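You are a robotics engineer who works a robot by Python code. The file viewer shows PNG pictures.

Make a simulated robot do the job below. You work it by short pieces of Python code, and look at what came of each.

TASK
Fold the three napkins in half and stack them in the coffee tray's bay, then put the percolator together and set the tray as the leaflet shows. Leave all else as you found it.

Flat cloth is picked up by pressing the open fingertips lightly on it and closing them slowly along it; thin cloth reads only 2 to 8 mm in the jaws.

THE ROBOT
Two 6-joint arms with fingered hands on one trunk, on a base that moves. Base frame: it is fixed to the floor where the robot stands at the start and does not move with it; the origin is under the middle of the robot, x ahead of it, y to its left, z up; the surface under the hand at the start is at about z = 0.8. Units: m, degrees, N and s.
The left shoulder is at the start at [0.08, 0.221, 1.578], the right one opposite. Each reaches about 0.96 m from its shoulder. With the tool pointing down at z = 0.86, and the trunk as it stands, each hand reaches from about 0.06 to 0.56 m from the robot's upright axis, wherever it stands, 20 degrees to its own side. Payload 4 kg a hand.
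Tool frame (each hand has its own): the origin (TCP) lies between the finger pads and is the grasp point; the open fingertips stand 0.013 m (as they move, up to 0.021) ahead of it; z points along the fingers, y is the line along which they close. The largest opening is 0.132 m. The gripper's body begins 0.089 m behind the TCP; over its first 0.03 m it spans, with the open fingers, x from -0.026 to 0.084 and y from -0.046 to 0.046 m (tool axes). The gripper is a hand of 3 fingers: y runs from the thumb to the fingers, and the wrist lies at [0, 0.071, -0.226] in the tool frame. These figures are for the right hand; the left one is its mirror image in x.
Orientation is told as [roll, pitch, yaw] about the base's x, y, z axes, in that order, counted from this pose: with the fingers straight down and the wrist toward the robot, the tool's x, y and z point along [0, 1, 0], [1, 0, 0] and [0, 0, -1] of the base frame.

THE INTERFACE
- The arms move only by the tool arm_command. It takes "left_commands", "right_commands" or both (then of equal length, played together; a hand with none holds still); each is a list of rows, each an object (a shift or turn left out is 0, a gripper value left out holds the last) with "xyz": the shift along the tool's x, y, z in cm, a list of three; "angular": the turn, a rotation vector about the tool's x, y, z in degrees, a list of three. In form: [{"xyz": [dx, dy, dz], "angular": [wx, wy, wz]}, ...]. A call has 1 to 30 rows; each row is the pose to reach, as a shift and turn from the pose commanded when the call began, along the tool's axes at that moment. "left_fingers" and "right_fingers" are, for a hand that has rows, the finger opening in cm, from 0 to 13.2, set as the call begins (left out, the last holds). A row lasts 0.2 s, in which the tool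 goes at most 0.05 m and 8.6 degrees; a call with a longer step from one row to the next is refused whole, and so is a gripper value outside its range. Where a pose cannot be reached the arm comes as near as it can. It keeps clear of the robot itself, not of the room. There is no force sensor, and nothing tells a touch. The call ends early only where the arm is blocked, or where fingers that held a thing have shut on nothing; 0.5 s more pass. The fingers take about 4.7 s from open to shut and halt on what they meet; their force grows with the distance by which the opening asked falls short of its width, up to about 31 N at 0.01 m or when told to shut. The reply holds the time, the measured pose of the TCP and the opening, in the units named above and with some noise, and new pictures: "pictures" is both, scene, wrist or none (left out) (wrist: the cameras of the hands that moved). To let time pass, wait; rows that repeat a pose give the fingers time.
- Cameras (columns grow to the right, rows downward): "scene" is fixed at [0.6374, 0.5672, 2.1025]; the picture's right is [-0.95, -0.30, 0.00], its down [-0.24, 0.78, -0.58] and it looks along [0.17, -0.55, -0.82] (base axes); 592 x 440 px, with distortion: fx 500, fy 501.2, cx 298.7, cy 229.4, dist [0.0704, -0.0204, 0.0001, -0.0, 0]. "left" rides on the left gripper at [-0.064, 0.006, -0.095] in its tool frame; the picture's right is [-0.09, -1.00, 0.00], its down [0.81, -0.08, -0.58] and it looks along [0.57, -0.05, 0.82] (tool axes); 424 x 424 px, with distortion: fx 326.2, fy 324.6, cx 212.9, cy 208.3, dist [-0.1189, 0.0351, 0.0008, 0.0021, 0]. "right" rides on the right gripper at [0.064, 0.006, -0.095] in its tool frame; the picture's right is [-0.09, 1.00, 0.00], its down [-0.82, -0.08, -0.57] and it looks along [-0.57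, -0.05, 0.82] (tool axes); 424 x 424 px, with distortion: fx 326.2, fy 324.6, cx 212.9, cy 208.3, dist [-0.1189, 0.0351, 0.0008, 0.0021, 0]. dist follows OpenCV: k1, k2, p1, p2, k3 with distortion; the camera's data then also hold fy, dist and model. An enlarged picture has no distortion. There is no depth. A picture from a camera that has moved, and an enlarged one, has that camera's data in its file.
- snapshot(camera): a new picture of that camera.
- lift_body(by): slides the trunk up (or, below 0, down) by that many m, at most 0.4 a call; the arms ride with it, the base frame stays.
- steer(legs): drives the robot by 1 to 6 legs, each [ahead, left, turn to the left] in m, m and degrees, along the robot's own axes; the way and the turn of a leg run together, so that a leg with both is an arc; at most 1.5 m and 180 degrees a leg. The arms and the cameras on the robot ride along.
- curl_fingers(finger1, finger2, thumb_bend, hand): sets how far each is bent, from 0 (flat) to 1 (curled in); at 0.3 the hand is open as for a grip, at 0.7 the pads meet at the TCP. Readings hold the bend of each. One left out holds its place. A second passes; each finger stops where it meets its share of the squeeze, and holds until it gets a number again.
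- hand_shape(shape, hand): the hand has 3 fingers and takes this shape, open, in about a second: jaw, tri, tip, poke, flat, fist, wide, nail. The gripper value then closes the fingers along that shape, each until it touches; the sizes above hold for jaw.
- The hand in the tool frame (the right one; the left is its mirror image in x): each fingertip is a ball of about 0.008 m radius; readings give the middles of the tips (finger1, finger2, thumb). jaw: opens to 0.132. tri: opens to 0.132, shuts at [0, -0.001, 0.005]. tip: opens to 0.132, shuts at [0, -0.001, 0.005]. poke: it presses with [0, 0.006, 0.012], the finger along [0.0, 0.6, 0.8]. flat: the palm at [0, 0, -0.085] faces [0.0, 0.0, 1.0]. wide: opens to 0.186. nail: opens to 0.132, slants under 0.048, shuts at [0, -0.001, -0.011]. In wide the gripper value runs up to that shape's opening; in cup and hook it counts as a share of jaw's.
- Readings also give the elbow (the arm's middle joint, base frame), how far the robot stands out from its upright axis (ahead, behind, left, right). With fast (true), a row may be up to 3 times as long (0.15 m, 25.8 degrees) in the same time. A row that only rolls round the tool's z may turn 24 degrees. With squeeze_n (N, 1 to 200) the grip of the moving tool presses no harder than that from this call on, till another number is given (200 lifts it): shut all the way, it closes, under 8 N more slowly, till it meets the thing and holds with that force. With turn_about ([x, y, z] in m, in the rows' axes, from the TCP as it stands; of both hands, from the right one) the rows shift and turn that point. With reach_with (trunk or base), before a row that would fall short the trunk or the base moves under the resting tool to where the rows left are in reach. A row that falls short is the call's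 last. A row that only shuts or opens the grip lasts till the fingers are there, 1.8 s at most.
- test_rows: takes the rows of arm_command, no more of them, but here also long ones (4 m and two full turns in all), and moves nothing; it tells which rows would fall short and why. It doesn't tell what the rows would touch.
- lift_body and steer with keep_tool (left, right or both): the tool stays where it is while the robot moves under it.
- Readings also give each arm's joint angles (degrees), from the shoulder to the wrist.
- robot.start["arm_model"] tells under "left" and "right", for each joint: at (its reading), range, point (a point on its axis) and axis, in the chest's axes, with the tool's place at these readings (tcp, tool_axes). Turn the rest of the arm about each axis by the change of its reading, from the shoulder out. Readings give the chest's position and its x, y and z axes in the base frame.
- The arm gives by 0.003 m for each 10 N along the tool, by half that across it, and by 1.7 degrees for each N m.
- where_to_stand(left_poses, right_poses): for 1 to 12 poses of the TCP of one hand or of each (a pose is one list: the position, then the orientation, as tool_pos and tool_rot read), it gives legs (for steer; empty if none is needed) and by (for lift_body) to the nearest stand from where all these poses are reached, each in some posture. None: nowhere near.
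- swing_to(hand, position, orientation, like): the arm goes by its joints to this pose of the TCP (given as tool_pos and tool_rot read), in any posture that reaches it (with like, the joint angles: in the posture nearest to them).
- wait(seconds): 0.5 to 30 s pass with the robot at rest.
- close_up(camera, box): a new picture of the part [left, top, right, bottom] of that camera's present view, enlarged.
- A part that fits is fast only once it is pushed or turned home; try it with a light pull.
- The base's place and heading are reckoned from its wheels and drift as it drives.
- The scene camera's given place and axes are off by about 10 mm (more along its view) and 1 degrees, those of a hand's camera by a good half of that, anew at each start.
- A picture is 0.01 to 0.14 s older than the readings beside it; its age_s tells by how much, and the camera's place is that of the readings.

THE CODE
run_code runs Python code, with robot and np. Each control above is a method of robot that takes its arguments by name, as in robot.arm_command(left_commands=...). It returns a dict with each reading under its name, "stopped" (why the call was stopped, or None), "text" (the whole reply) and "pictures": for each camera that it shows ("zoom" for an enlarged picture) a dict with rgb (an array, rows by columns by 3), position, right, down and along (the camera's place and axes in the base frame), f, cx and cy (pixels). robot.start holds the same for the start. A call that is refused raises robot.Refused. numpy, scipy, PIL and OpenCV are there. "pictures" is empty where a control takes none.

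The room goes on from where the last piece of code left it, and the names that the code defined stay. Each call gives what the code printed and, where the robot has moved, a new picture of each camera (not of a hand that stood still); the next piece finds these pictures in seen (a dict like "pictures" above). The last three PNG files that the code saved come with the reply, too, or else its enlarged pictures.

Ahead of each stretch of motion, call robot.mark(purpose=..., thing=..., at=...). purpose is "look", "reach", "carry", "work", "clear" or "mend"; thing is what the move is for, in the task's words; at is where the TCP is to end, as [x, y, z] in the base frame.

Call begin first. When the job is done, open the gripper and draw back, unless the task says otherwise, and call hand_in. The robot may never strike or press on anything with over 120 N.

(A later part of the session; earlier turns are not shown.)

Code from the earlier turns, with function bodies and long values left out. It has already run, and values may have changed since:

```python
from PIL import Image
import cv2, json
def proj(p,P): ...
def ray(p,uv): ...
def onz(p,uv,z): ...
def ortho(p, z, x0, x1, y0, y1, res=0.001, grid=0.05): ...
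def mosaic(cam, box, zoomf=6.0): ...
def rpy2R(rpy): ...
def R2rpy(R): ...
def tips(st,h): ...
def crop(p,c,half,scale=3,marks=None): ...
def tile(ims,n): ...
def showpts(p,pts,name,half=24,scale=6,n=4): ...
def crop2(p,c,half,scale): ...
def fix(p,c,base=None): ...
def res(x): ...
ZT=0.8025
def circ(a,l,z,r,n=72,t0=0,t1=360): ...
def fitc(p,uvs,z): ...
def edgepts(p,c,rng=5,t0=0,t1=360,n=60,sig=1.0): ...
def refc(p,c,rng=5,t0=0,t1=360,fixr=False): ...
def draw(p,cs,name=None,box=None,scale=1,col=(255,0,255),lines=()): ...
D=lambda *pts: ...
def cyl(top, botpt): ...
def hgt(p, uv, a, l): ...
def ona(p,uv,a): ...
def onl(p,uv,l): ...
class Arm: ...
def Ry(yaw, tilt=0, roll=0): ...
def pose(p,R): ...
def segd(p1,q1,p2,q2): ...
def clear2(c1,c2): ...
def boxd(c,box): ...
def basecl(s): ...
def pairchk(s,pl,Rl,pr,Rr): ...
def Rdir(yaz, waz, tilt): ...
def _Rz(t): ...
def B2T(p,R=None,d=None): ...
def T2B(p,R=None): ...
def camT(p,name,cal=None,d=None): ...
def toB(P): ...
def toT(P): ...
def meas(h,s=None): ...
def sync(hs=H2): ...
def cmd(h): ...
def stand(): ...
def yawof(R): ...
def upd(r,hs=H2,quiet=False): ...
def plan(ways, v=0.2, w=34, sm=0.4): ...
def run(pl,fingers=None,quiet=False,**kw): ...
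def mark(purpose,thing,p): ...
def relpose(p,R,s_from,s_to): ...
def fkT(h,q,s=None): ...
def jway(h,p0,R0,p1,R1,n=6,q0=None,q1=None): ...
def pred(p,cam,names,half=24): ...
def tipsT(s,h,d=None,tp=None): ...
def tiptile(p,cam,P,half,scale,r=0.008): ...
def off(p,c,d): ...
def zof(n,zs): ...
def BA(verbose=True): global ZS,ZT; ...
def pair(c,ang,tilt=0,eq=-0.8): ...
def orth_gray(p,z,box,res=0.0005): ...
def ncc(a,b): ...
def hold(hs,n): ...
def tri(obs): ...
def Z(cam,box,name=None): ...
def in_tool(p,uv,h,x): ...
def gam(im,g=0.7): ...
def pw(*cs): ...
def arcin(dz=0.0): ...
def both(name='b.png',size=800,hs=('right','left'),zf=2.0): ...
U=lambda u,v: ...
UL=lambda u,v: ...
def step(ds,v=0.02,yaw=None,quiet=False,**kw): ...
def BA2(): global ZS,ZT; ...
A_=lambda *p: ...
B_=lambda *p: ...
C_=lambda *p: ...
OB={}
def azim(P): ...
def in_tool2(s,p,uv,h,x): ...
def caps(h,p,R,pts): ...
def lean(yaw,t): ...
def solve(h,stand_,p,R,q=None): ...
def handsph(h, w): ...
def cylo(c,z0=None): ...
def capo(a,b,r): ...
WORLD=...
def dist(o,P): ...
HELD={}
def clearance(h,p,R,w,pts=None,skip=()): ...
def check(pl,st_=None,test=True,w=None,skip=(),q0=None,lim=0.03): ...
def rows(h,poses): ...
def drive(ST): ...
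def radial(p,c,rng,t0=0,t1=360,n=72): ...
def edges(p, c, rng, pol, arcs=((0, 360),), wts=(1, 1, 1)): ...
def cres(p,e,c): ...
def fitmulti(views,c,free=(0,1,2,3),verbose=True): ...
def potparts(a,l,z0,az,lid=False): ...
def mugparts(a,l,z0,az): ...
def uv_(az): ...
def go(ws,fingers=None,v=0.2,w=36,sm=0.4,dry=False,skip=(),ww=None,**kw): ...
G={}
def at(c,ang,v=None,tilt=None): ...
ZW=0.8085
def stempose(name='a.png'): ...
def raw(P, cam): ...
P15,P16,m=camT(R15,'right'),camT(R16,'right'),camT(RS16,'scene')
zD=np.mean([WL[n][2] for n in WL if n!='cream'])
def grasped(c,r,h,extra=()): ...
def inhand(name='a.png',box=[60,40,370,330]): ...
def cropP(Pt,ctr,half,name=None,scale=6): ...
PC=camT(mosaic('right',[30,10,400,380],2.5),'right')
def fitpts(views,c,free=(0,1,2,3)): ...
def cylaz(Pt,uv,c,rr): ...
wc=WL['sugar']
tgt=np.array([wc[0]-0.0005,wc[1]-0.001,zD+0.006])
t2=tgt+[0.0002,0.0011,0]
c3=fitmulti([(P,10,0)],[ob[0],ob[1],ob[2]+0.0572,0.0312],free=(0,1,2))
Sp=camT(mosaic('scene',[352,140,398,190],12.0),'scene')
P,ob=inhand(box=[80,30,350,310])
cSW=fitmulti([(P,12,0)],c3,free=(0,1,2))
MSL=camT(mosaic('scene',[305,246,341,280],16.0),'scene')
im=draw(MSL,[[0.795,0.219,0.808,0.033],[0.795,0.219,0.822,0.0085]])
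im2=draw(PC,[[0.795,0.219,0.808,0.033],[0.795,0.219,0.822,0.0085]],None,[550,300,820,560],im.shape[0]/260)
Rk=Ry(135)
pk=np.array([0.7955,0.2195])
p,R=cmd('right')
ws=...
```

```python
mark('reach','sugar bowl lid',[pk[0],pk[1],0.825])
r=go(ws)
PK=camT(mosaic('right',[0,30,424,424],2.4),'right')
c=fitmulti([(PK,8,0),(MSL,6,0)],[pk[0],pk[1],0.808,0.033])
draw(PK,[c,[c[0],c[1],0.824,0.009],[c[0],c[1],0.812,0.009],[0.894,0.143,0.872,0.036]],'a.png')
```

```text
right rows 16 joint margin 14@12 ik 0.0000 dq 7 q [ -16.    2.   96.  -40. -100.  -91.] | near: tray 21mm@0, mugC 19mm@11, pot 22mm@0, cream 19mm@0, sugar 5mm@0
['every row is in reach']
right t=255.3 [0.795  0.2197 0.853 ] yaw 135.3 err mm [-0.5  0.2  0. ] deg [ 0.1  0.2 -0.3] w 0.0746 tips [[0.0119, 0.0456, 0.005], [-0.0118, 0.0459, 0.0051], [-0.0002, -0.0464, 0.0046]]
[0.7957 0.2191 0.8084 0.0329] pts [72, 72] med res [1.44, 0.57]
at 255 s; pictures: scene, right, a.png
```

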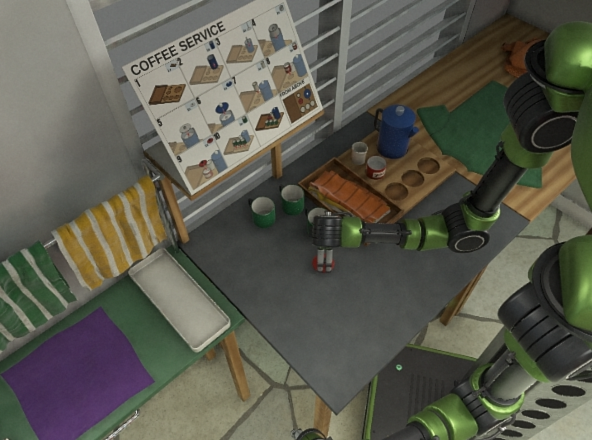

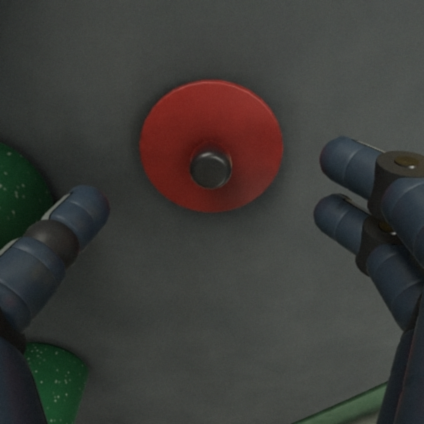

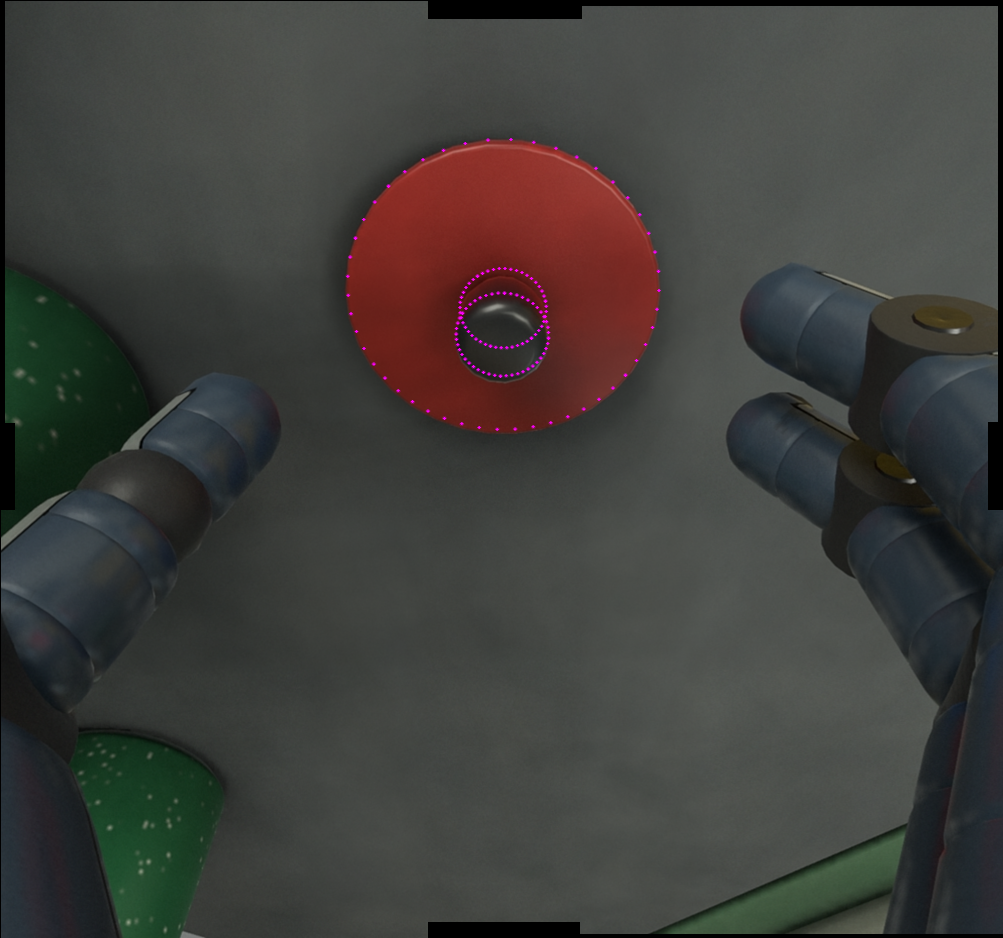

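```python
cK=c.copy()
pg=np.array([cK[0]+0.0005,cK[1]+0.0001,0.8258])-0.0015*Rk[:,1]
r=go([(pg,Rk)],v=0.04,fingers=3.2,skip=('slid',))
r=run(hold(['right'],2),fingers=0,squeeze_n=9)
P=camT(mosaic('right',[90,40,340,300],3.4),'right')
c=fitmulti([(P,8,0)],cK,free=(0,1))
draw(P,[c,[c[0],c[1],0.825,0.009],[c[0],c[1],0.815,0.009]],'a.png')
```

```text
right rows 6 joint margin 16@0 ik 0.0000 dq 1 q [-16.   2.  92. -40. -96. -89.] | near: table 12mm@5, mugC 29mm@5
['every row is in reach']
right t=256.9 [0.7972 0.2184 0.8258] yaw 135.3 err mm [-0.1  0.3  0. ] deg [ 0.1  0.2 -0.3] w 0.0309 tips [[0.012, 0.0231, 0.0049], [-0.0123, 0.0232, 0.0045], [0.0, -0.0243, 0.0042]]
right t=258.6 [0.7971 0.2185 0.8258] yaw 135.3 err mm [-0.1  0.4  0. ] deg [ 0.1  0.2 -0.3] w 0.0101 tips [[0.0112, 0.0113, 0.0043], [-0.012, 0.0119, 0.0054], [0.0004, -0.0131, 0.0033]]
[0.7963 0.2199 0.8084 0.0329] pts [57] med res [0.86]
at 259 s; pictures: scene, right, a.png
```

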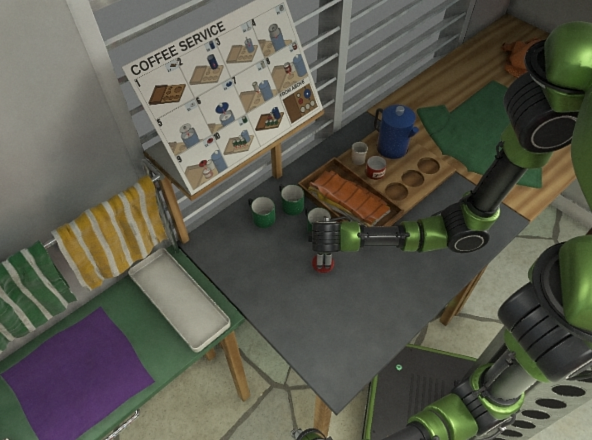

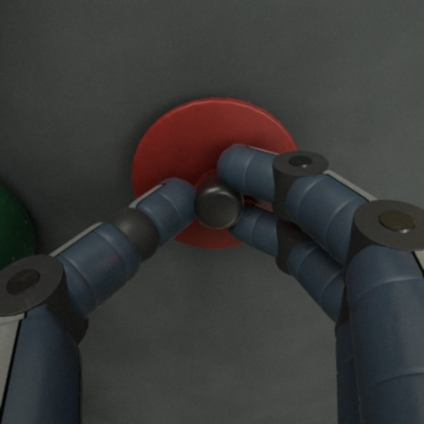

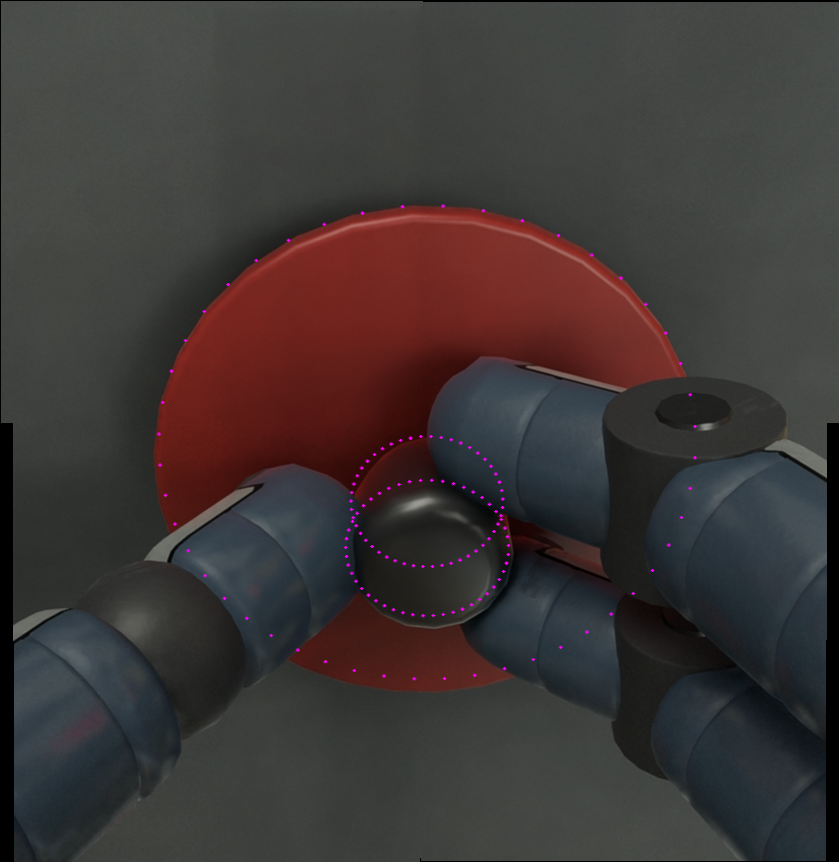

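```python
up=[(310,232),(412,214),(530,236),(625,295),(300,664),(360,685),(430,692),(500,681),(156,460),(163,520)]
cu=fitpts([(P,up)],[c[0],c[1],0.811,0.0329],free=(0,1,2))
lo=[(230,287),(300,233),(410,206),(530,224),(620,278),(670,345),(170,378)]
cl_=fitpts([(P,lo)],[cu[0],cu[1],0.808,0.0329],free=(2,))
PK1=P
WORLD.pop('slid',None)
cb=np.array([cu[0],cu[1],ZT])
grasped(cb,0.033,0.012)
print(G['rel'])
tgt=np.array([cSW[0],cSW[1],0.866+0.007])
ws=[at(cb+[0,0,0.035],0,0.12),at([0.80,0.19,0.875],0),at([0.83,0.05,0.90],0),at([0.905,-0.115,0.902],0.5),at([tgt[0]-0.001,tgt[1]+0.002,0.89],0.5),at(tgt,0.5,0.06)]
pl=go(ws,dry=True,skip=('table',))
```

```text
[0.7969 0.2199 0.8105 0.0329] [ 4.4  1.  -2.2 -1.5 -0.5  1.1  1.7  0.4 -3.9  0. ]
[0.7969 0.2199 0.807  0.0329] [-5.2 -0.3 -0.1  1.   3.   3.3 -2.3]
[-0.00094637  0.00120936  0.02521067]
right rows 16 joint margin 13@3 ik 0.0000 dq 7 q [  45.    2.  104.  -22.  -72. -146.] | near: mugC 23mm@4, cream 19mm@15, sugar 7mm@15
['every row is in reach']
at 259 s; pictures: scene
```

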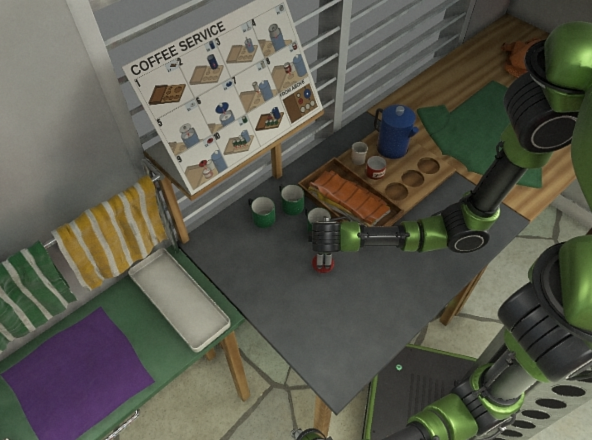

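```python
mark('carry','sugar bowl lid',at([tgt[0],tgt[1],0.859],0.5)[0])
r=go(ws,skip=('table',))
P,ob=inhand(box=[90,40,340,300])
print(ob)
cs=[[ob[0],ob[1],ob[2]+0.0099,0.0329],[cSW[0],cSW[1],0.8658,0.032]]
Image.fromarray(gam(draw(P,cs))).save('a.png')
Sp=camT(mosaic('scene',[356,140,396,182],14.0),'scene')
draw(Sp,cs,'b.png')
```

```text
right rows 16 joint margin 13@3 ik 0.0000 dq 7 q [  45.    2.  104.  -22.  -72. -146.] | near: mugC 23mm@4, cream 19mm@15, sugar 7mm@15
['every row is in reach']
right t=262.4 [ 0.9269 -0.1542  0.8977] yaw 135.8 err mm [ 0.5 -0.7 -0.5] deg [ 0.  0. -0.] w 0.0097 tips [[0.0112, 0.0113, 0.0043], [-0.012, 0.0119, 0.0054], [0.0003, -0.0124, 0.0043]]
[ 0.92667584 -0.15280257  0.87248411]
at 262 s; pictures: scene, right, a.png, b.png
```

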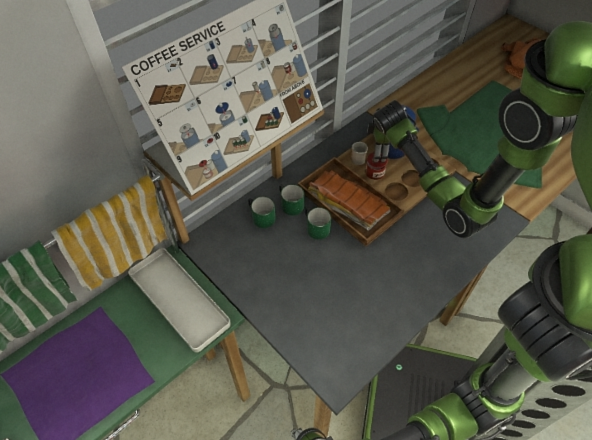

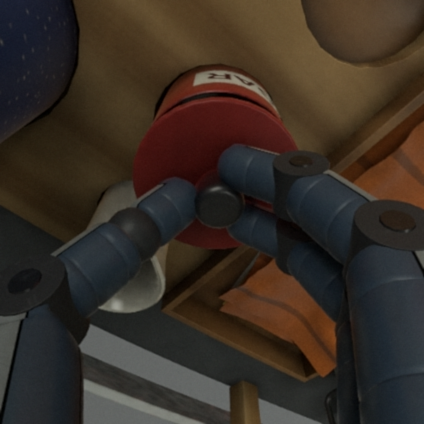

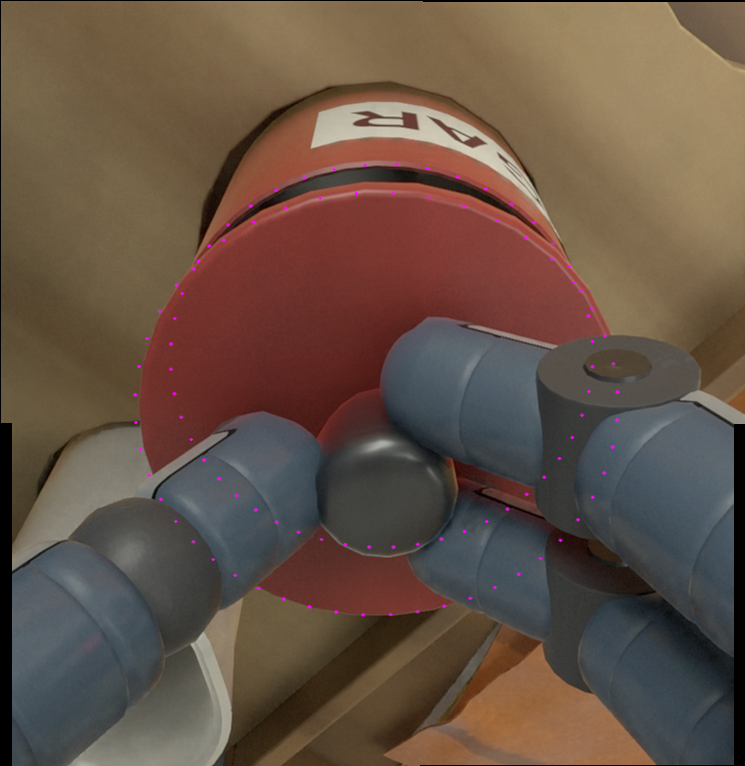

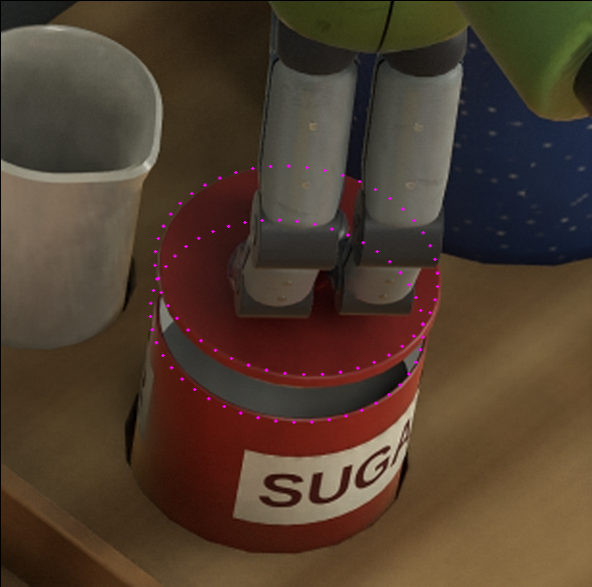

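```python
r=go([at([tgt[0]-0.0001,tgt[1]+0.0001,0.8582],0.5)],v=0.022,skip=('sugar',))
P,ob=inhand(box=[90,40,340,300])
print(ob)
cs=[[ob[0],ob[1],ob[2]+0.0099,0.0329]]
Image.fromarray(gam(draw(P,cs))).save('a.png')
Sp=camT(mosaic('scene',[356,140,396,182],14.0),'scene')
Image.fromarray(gam(Sp['rgb'])).save('b.png')
```

```text
right rows 6 joint margin 26@0 ik 0.0000 dq 1 q [  45.    2.  102.  -23.  -70. -145.] | near: cream 19mm@0
['every row is in reach']
right t=264.0 [ 0.927  -0.1538  0.8854] yaw 135.8 err mm [ 0.7 -0.4  2. ] deg [ 0.1 -0.   0. ] w 0.0099 tips [[0.0112, 0.0113, 0.0043], [-0.0122, 0.0118, 0.0045], [0.0001, -0.0128, 0.0029]]
[ 0.92682202 -0.15242474  0.86018212]
at 264 s; pictures: scene, right, a.png, b.png
```

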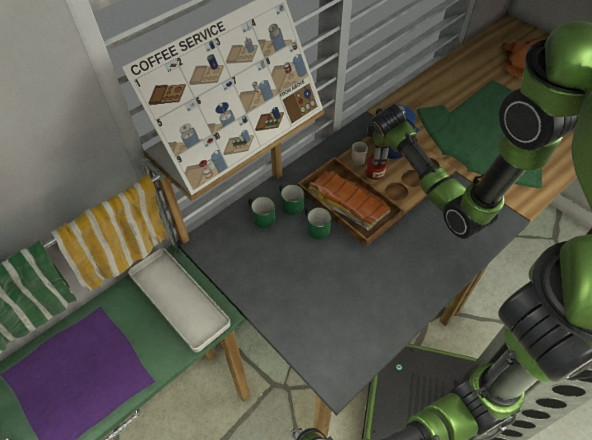

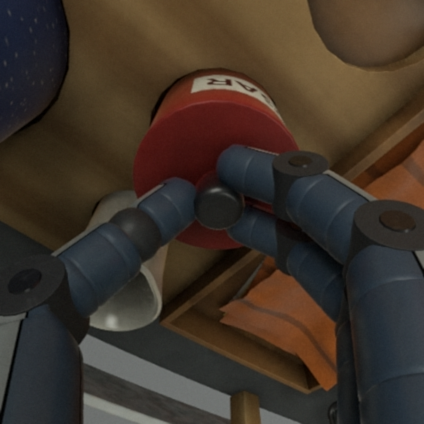

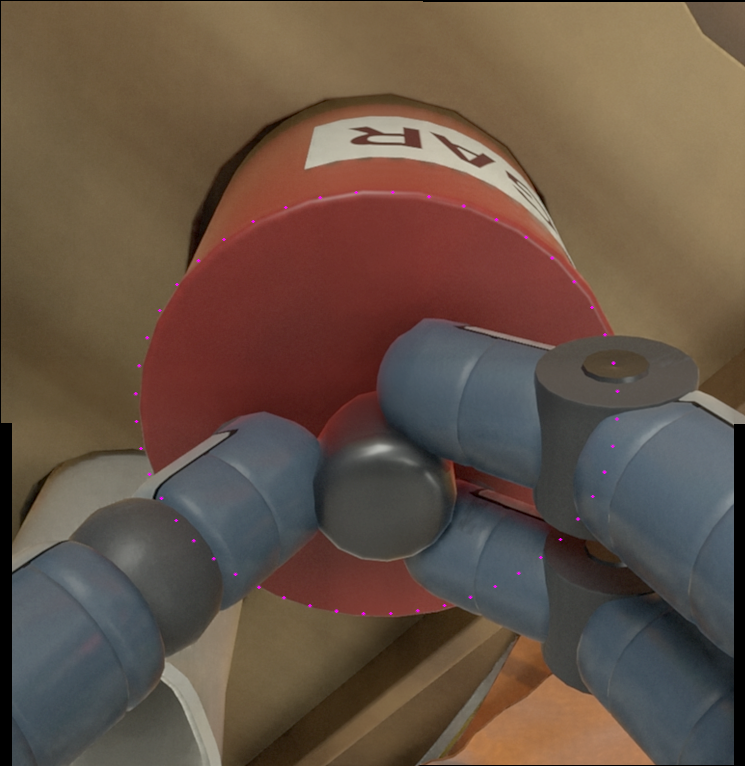

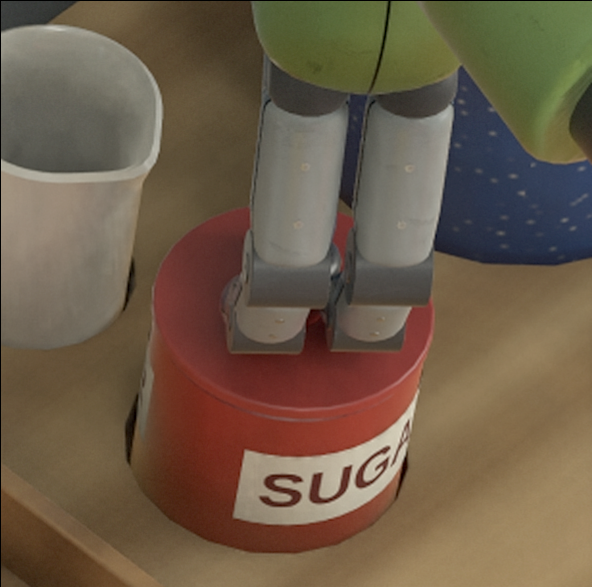

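```python
mark('work','sugar bowl lid',at([tgt[0],tgt[1],0.858],0.5)[0])
r=go([at([tgt[0]-0.0001,tgt[1]+0.0001,0.8540],0.5)],v=0.012,skip=('sugar',))
P,ob=inhand(box=[90,40,340,300])
print(ob)
cs=[[ob[0],ob[1],ob[2]+0.0099,0.0329]]
Image.fromarray(gam(draw(P,cs))).save('a.png')
Sp2=camT(mosaic('scene',[356,140,396,182],14.0),'scene')
Image.fromarray(gam(np.hstack([Sp['rgb'],Sp2['rgb']]))).save('b.png')
```

```text
right rows 4 joint margin 27@0 ik 0.0000 dq 1 q [  45.    2.  101.  -23.  -69. -145.] | near: cream 19mm@0
['every row is in reach']
right t=265.0 [ 0.9272 -0.1539  0.8831] yaw 135.8 err mm [ 0.8 -0.4  3.9] deg [ 0.2 -0.1  0. ] w 0.0098 tips [[0.0112, 0.0113, 0.0043], [-0.0122, 0.0118, 0.0045], [0.0001, -0.0128, 0.0029]]
[ 0.92702041 -0.15246205  0.85788173]
at 265 s; pictures: scene, a.png, b.png
```

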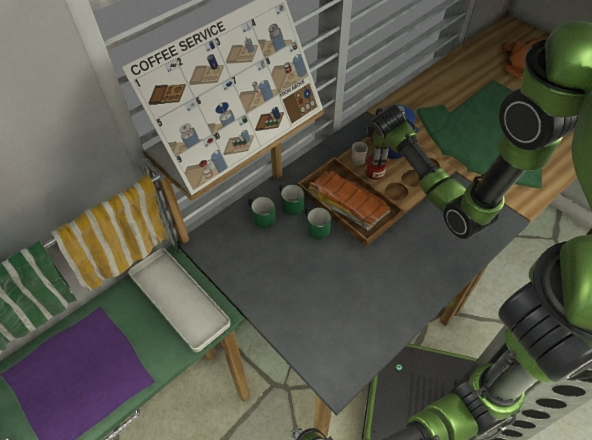

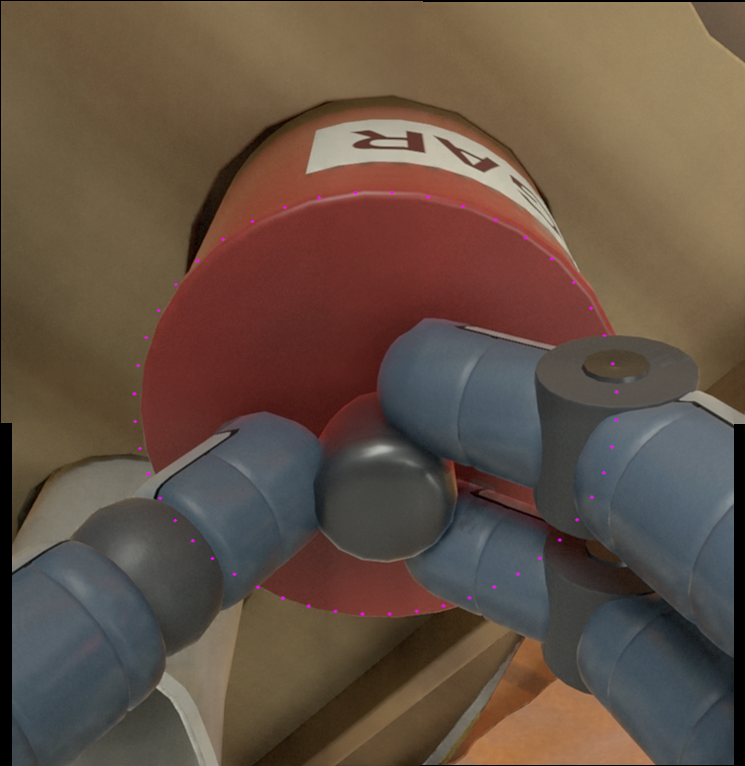

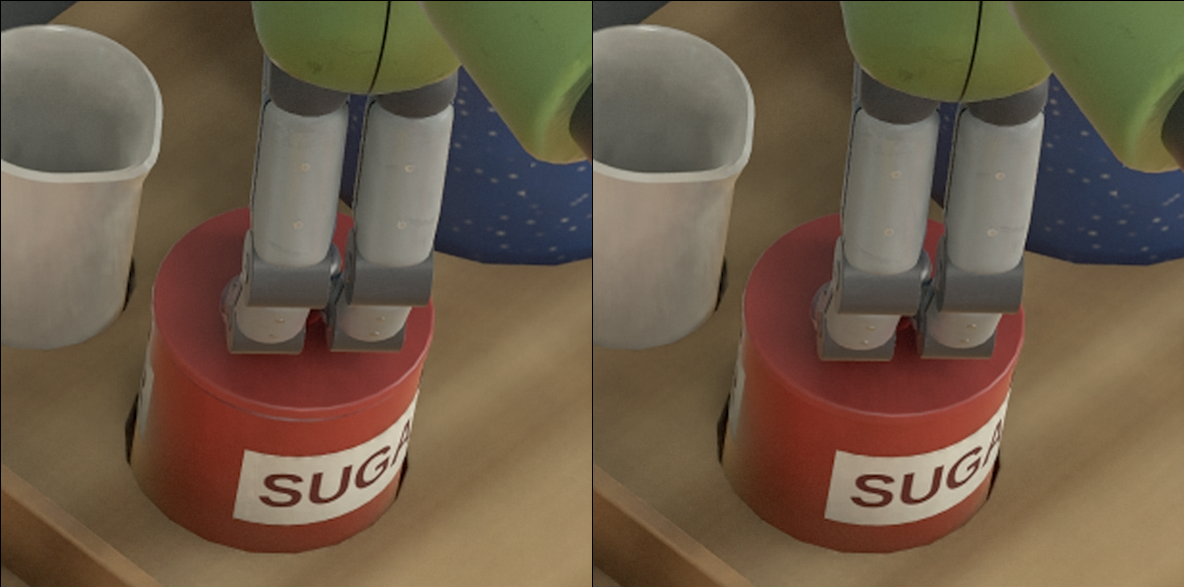

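```python
r=go([at([tgt[0],tgt[1],0.8515],0.5)],v=0.012,skip=('sugar',))
Sp3=camT(mosaic('scene',[356,140,396,182],14.0),'scene')
print(meas('right')[0])
if r['stopped'] is None:
    r=go([at([tgt[0]+0.0003,tgt[1]-0.0002,0.8595],0.5)],v=0.02,skip=('sugar',))
Sp4=camT(mosaic('scene',[356,140,396,182],14.0),'scene')
Image.fromarray(gam(np.hstack([Sp2['rgb'],Sp3['rgb'],Sp4['rgb']]))).save('b.png')
```

```text
right rows 4 joint margin 27@0 ik 0.0000 dq 1 q [  45.    2.  101.  -23.  -69. -145.] | near: cream 19mm@3
['every row is in reach']
right t=266.2 [ 0.9274 -0.1538  0.8826] yaw 135.8 err mm [ 0.9 -0.3  5.9] deg [ 0.4 -0.1  0. ] w 0.0099 tips [[0.0112, 0.0113, 0.0043], [-0.0122, 0.0118, 0.0045], [-0.0001, -0.0123, 0.0032]]
[ 0.92738768 -0.1538492   0.8826    ]
right rows 5 joint margin 27@4 ik 0.0000 dq 2 q [  45.    2.  102.  -23.  -70. -145.] | near: cream 19mm@4
['every row is in reach']
right t=268.0 [ 0.9274 -0.1542  0.8842] yaw 135.8 err mm [ 0.7 -0.4 -0.5] deg [ 0.  0. -0.] w 0.0083 tips [[0.0112, 0.0113, 0.0043], [-0.0116, 0.0117, 0.0048], [0.0003, -0.0129, 0.0036]]
at 268 s; pictures: scene, b.png
```

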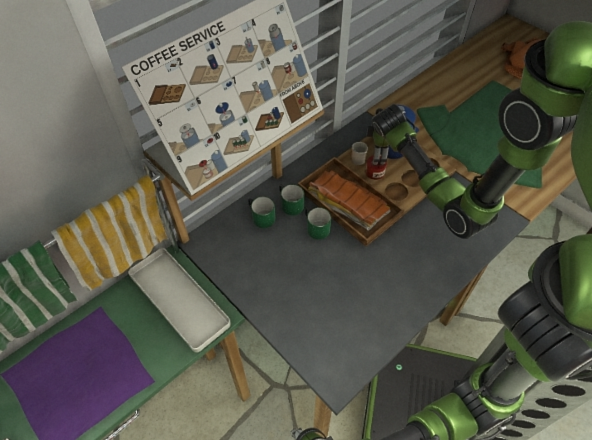

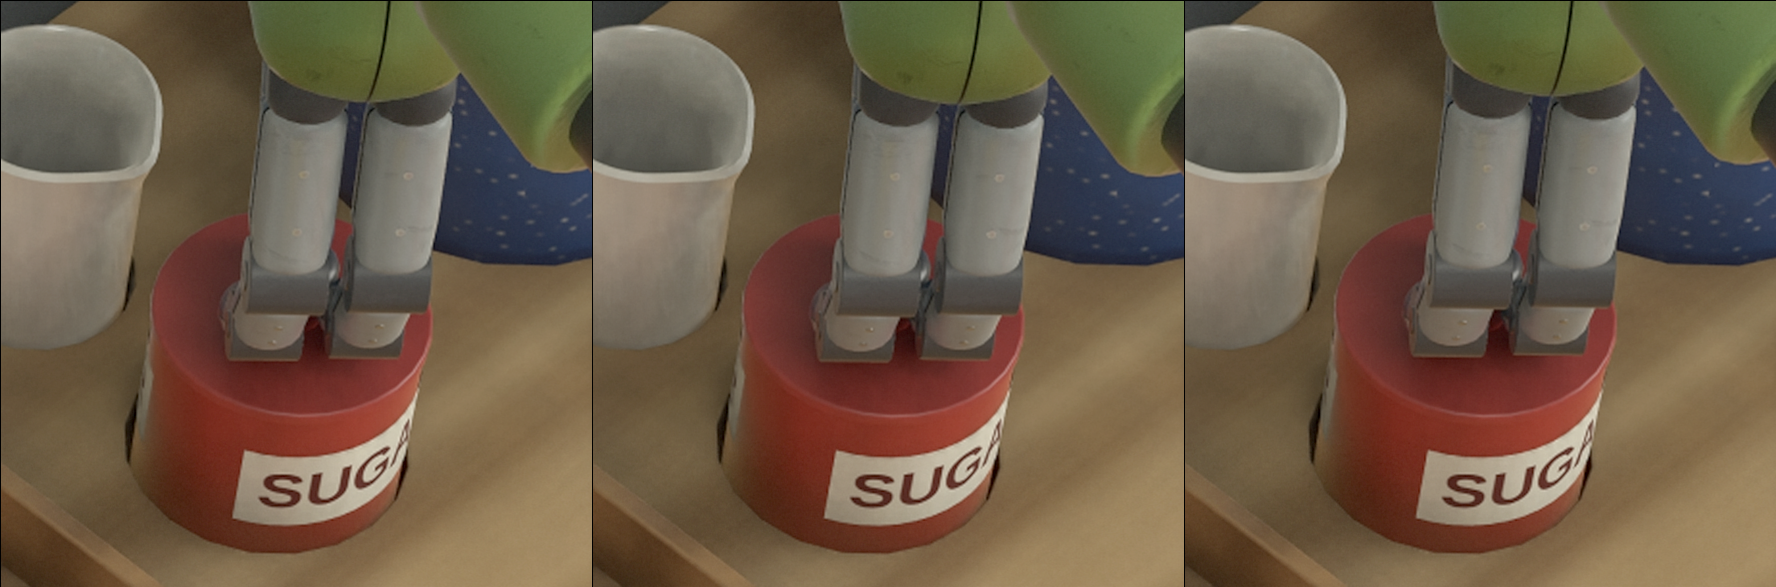

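```python
HELD.clear()
p,R=cmd('right')
mark('clear','sugar bowl lid',[p[0],p[1],0.92])
r=run(hold(['right'],2),fingers=3.0)
WORLD['sugar']=[('c',cSW[0],cSW[1],0.033,ZW,0.872),('c',cSW[0],cSW[1],0.009,ZW,0.885)]
ims=[]
for k in ['P14','P15','P16','P17','P18','P19','P20','P21','P22','P23','P24','P25','P26','P27','P28','P29']:
    Pk=globals()[k]; im=cv2.resize(gam(Pk['rgb']),(380,380)); cv2.putText(im,k,(5,20),0,0.7,(255,255,0),2); ims.append(im); print(k,Pk['position'].round(4),Pk['rgb'].shape)
Image.fromarray(np.vstack([np.hstack(ims[i:i+4]) for i in range(0,16,4)])).save('a.png')
print({k:v for k,v in OB.items()})
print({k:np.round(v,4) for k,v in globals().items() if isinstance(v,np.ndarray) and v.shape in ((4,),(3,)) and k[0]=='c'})
```

```text
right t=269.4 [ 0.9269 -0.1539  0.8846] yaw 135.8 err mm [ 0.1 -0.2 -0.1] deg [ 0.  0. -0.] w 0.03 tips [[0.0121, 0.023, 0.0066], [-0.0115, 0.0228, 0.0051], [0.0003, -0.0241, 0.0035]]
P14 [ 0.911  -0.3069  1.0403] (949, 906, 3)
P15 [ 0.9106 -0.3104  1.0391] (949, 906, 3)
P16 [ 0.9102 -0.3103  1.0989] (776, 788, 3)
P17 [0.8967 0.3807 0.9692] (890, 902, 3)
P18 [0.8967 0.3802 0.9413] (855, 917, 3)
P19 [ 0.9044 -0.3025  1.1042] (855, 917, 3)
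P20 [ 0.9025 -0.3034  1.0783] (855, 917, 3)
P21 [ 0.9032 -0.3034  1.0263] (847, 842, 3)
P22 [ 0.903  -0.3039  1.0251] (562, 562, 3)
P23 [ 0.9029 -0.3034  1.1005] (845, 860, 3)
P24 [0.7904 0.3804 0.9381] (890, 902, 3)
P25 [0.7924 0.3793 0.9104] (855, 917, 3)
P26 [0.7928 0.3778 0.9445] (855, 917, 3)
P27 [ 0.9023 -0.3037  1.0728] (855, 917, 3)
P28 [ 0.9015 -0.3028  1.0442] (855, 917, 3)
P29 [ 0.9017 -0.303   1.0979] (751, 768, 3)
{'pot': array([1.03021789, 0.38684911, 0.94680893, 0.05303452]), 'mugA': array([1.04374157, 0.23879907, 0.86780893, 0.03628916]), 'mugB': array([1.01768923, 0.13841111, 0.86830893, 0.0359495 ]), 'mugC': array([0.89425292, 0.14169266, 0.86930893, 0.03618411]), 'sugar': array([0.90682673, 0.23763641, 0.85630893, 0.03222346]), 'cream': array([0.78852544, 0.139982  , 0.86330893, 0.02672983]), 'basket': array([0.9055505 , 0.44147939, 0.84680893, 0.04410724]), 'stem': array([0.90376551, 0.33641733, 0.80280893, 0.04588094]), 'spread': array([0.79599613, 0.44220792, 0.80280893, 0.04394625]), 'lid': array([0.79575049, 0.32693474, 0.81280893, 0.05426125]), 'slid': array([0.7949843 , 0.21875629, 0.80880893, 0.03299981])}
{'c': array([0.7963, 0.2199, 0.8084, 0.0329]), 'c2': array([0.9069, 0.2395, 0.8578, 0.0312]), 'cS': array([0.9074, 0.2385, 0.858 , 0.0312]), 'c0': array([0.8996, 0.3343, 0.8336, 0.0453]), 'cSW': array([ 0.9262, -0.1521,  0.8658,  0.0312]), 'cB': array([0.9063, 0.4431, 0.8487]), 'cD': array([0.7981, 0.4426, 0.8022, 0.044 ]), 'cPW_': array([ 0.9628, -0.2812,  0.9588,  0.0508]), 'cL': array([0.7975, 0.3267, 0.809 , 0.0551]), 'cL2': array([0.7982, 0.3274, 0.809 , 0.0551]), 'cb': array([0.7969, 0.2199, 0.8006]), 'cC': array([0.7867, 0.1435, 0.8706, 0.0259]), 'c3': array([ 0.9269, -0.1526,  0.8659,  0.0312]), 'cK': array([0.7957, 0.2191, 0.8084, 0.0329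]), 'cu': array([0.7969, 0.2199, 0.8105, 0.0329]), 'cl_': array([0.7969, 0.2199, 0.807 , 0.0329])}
at 269 s; pictures: scene, right, a.png
```

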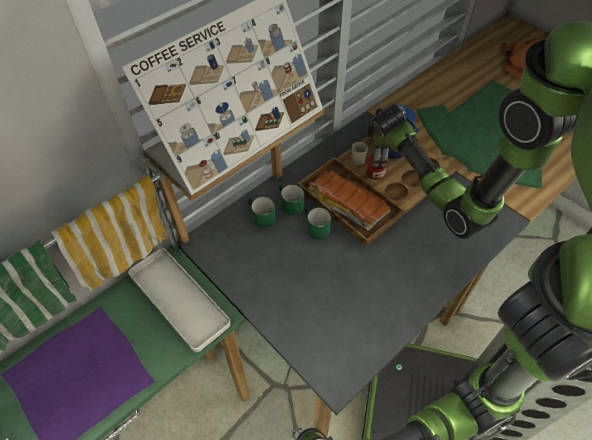

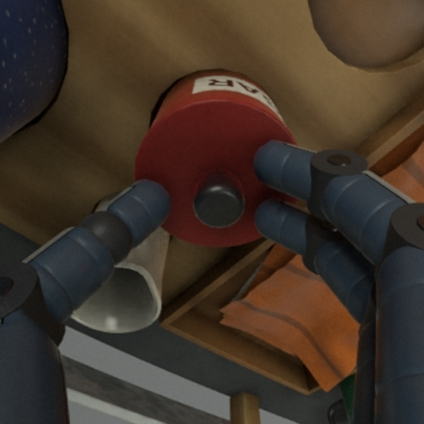

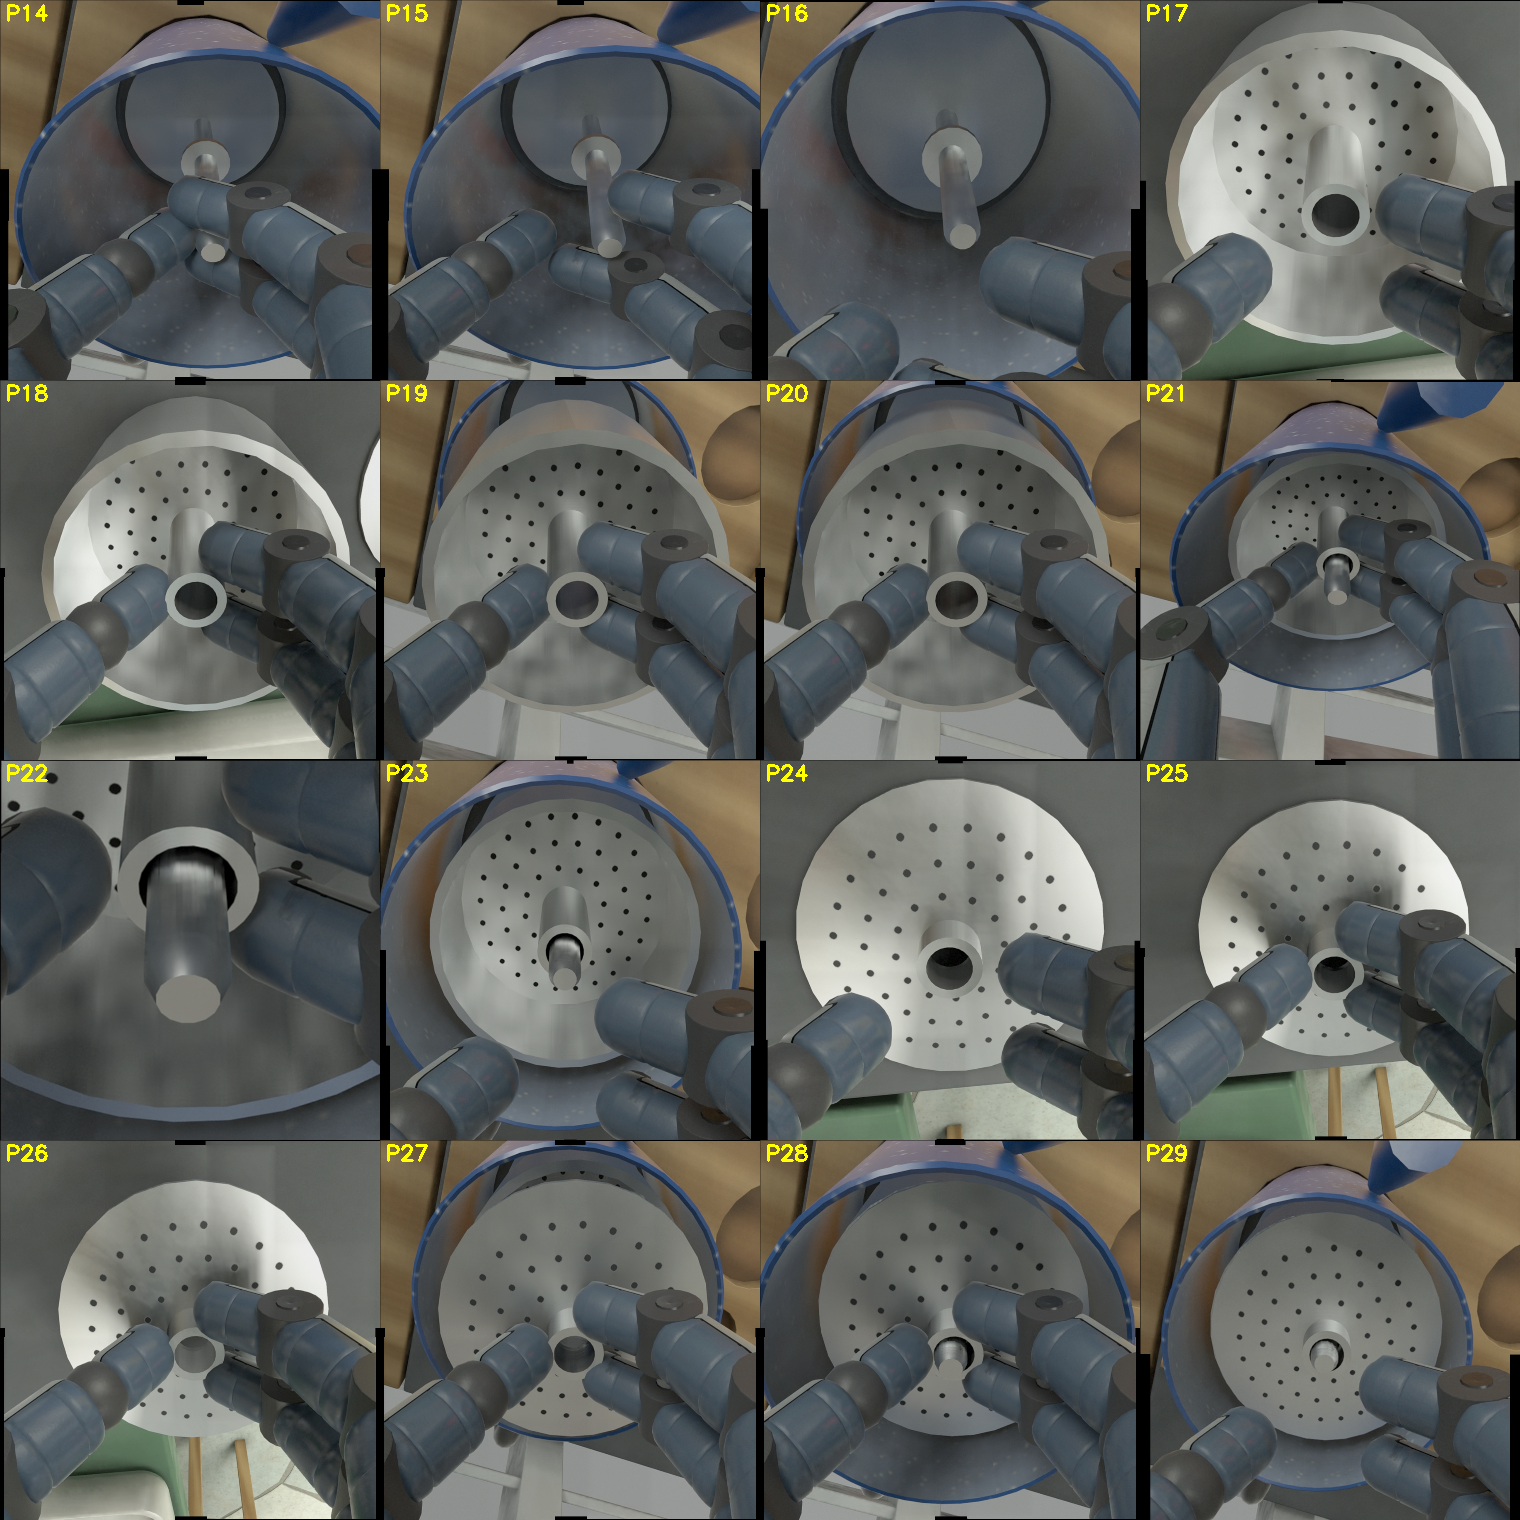

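```python
def sc(Pk,x,y): return np.array([[x/380*Pk['rgb'].shape[1],y/380*Pk['rgb'].shape[0]]])
for Pk,x,y in ((P16,952-760,157),(P15,596-380,158)):
    for z_ in (0.878,0.882,0.886,0.89): print(z_,onz(Pk,sc(Pk,x,y),z_)[0].round(4))
print(onz(P16,sc(P16,963-760,237),0.955), onz(P15,sc(P15,610-380,248),0.955))
cc=onz(P16,sc(P16,952-760,157),0.885)[0]
cc=fitmulti([(P16,8,0),(P15,8,0)],[cc[0],cc[1],0.885,0.0115])
im=draw(P16,[cc,[0.9609,-0.279,0.955,0.003]]); im2=draw(P15,[cc,[0.9609,-0.279,0.955,0.003]])
Image.fromarray(gam(np.hstack([im[:760],im2[:760]]))).save('a.png')
```

```text
0.878 [ 0.9635 -0.2772  0.878 ]
0.882 [ 0.9625 -0.2778  0.882 ]
0.886 [ 0.9615 -0.2784  0.886 ]
0.89 [ 0.9606 -0.279   0.89  ]
0.878 [ 0.964  -0.2769  0.878 ]
0.882 [ 0.9627 -0.2777  0.882 ]
0.886 [ 0.9613 -0.2786  0.886 ]
0.89 [ 0.96   -0.2794  0.89  ]
[[ 0.96260276 -0.2778968   0.955     ]] [[ 0.96222739 -0.27801996  0.955     ]]
[ 0.9626 -0.2779  0.8847  0.011 ] pts [66, 64] med res [0.23, 0.18]
at 269 s; pictures: a.png
```

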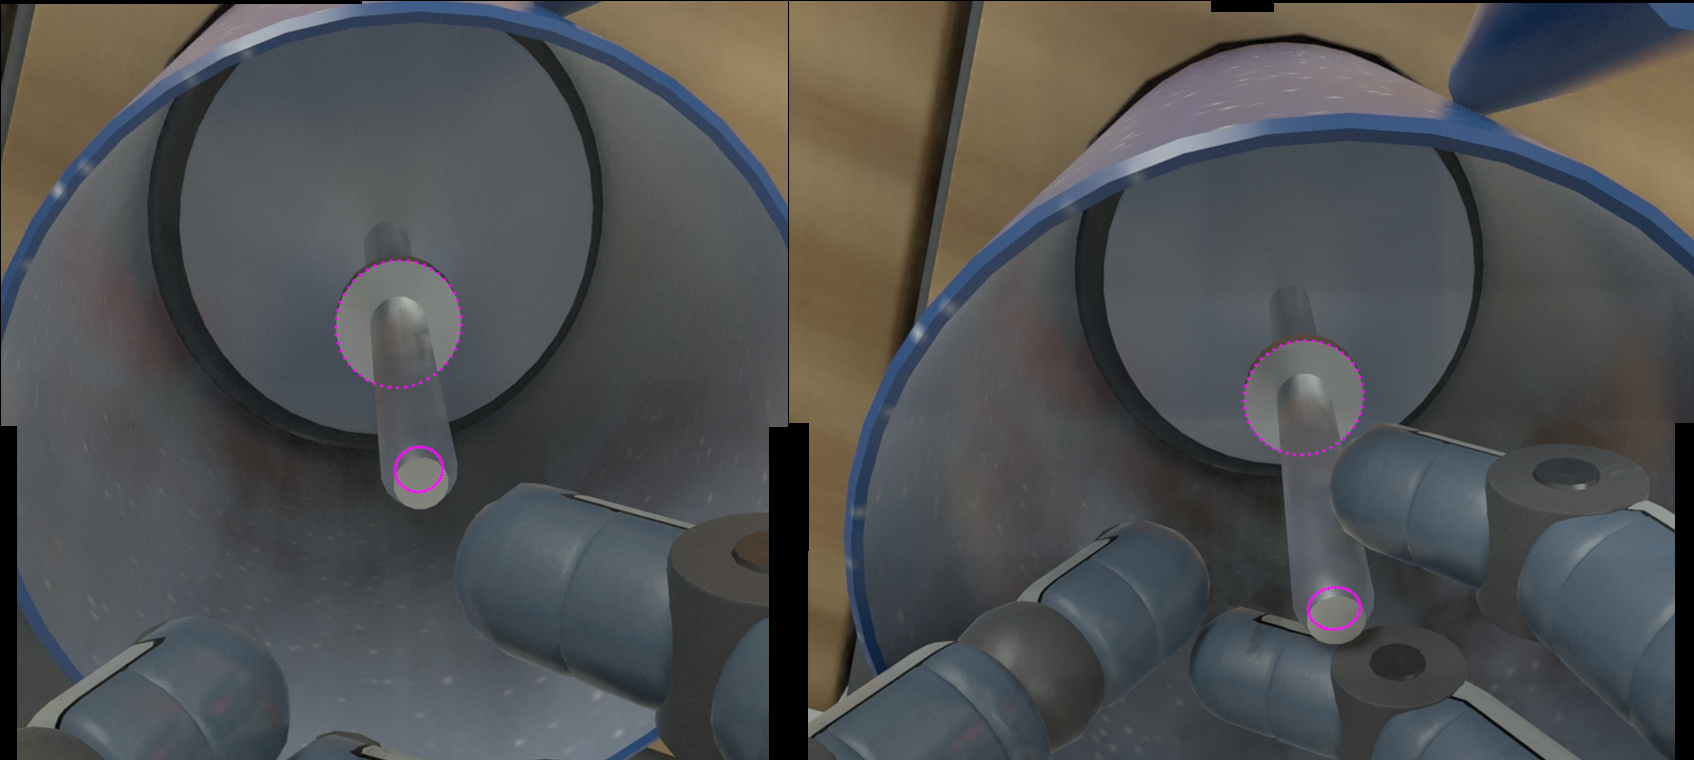

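```python
MM=camT(mosaic('scene',[242,176,340,246],12.0),'scene')
mC=fitpts([(PC,[(118,735),(140,785),(200,820),(290,834),(360,820),(402,785),(409,755),(385,705),(320,668),(245,657),(170,672),(130,705)])],[0.894,0.143,0.872,0.036],free=(0,1))
mC=fitmulti([(PC,5,1,((0,360),),(1,-1,1)),(MM,6,0)],mC) if False else fitmulti([(PC,6,0),(MM,6,0)],[mC[0],mC[1],0.872,0.0345])
mA=fitmulti([(MM,10,0)],[1.043,0.241,mC[2],mC[3]],free=(0,1))
mB=fitmulti([(MM,10,0)],[1.017,0.140,mC[2],mC[3]],free=(0,1))
draw(MM,[mA,mB,mC]+[[m_[0],m_[1],ZT,0.036] for m_ in (mA,mB,mC)],'a.png')
draw(PC,[mC,mB,[mC[0],mC[1],ZT,0.036],[mB[0],mB[1],ZT,0.036],[mA[0],mA[1],ZT,0.036]],'b.png',[0,450,500,908],2)
```

```text
[0.8954 0.144  0.872  0.036 ] [ 1.3  3.   0.4 -1.4 -0.9 -0.5 -0.2  2.   1.3 -0.2 -1.3 -2.3]
[0.8936 0.1434 0.8725 0.0341] pts [72, 64] med res [0.52, 0.72]
[1.0425 0.2409 0.8725 0.0341] pts [68] med res [0.26]
[1.0166 0.1407 0.8725 0.0341] pts [69] med res [0.24]
at 269 s; pictures: a.png, b.png
```

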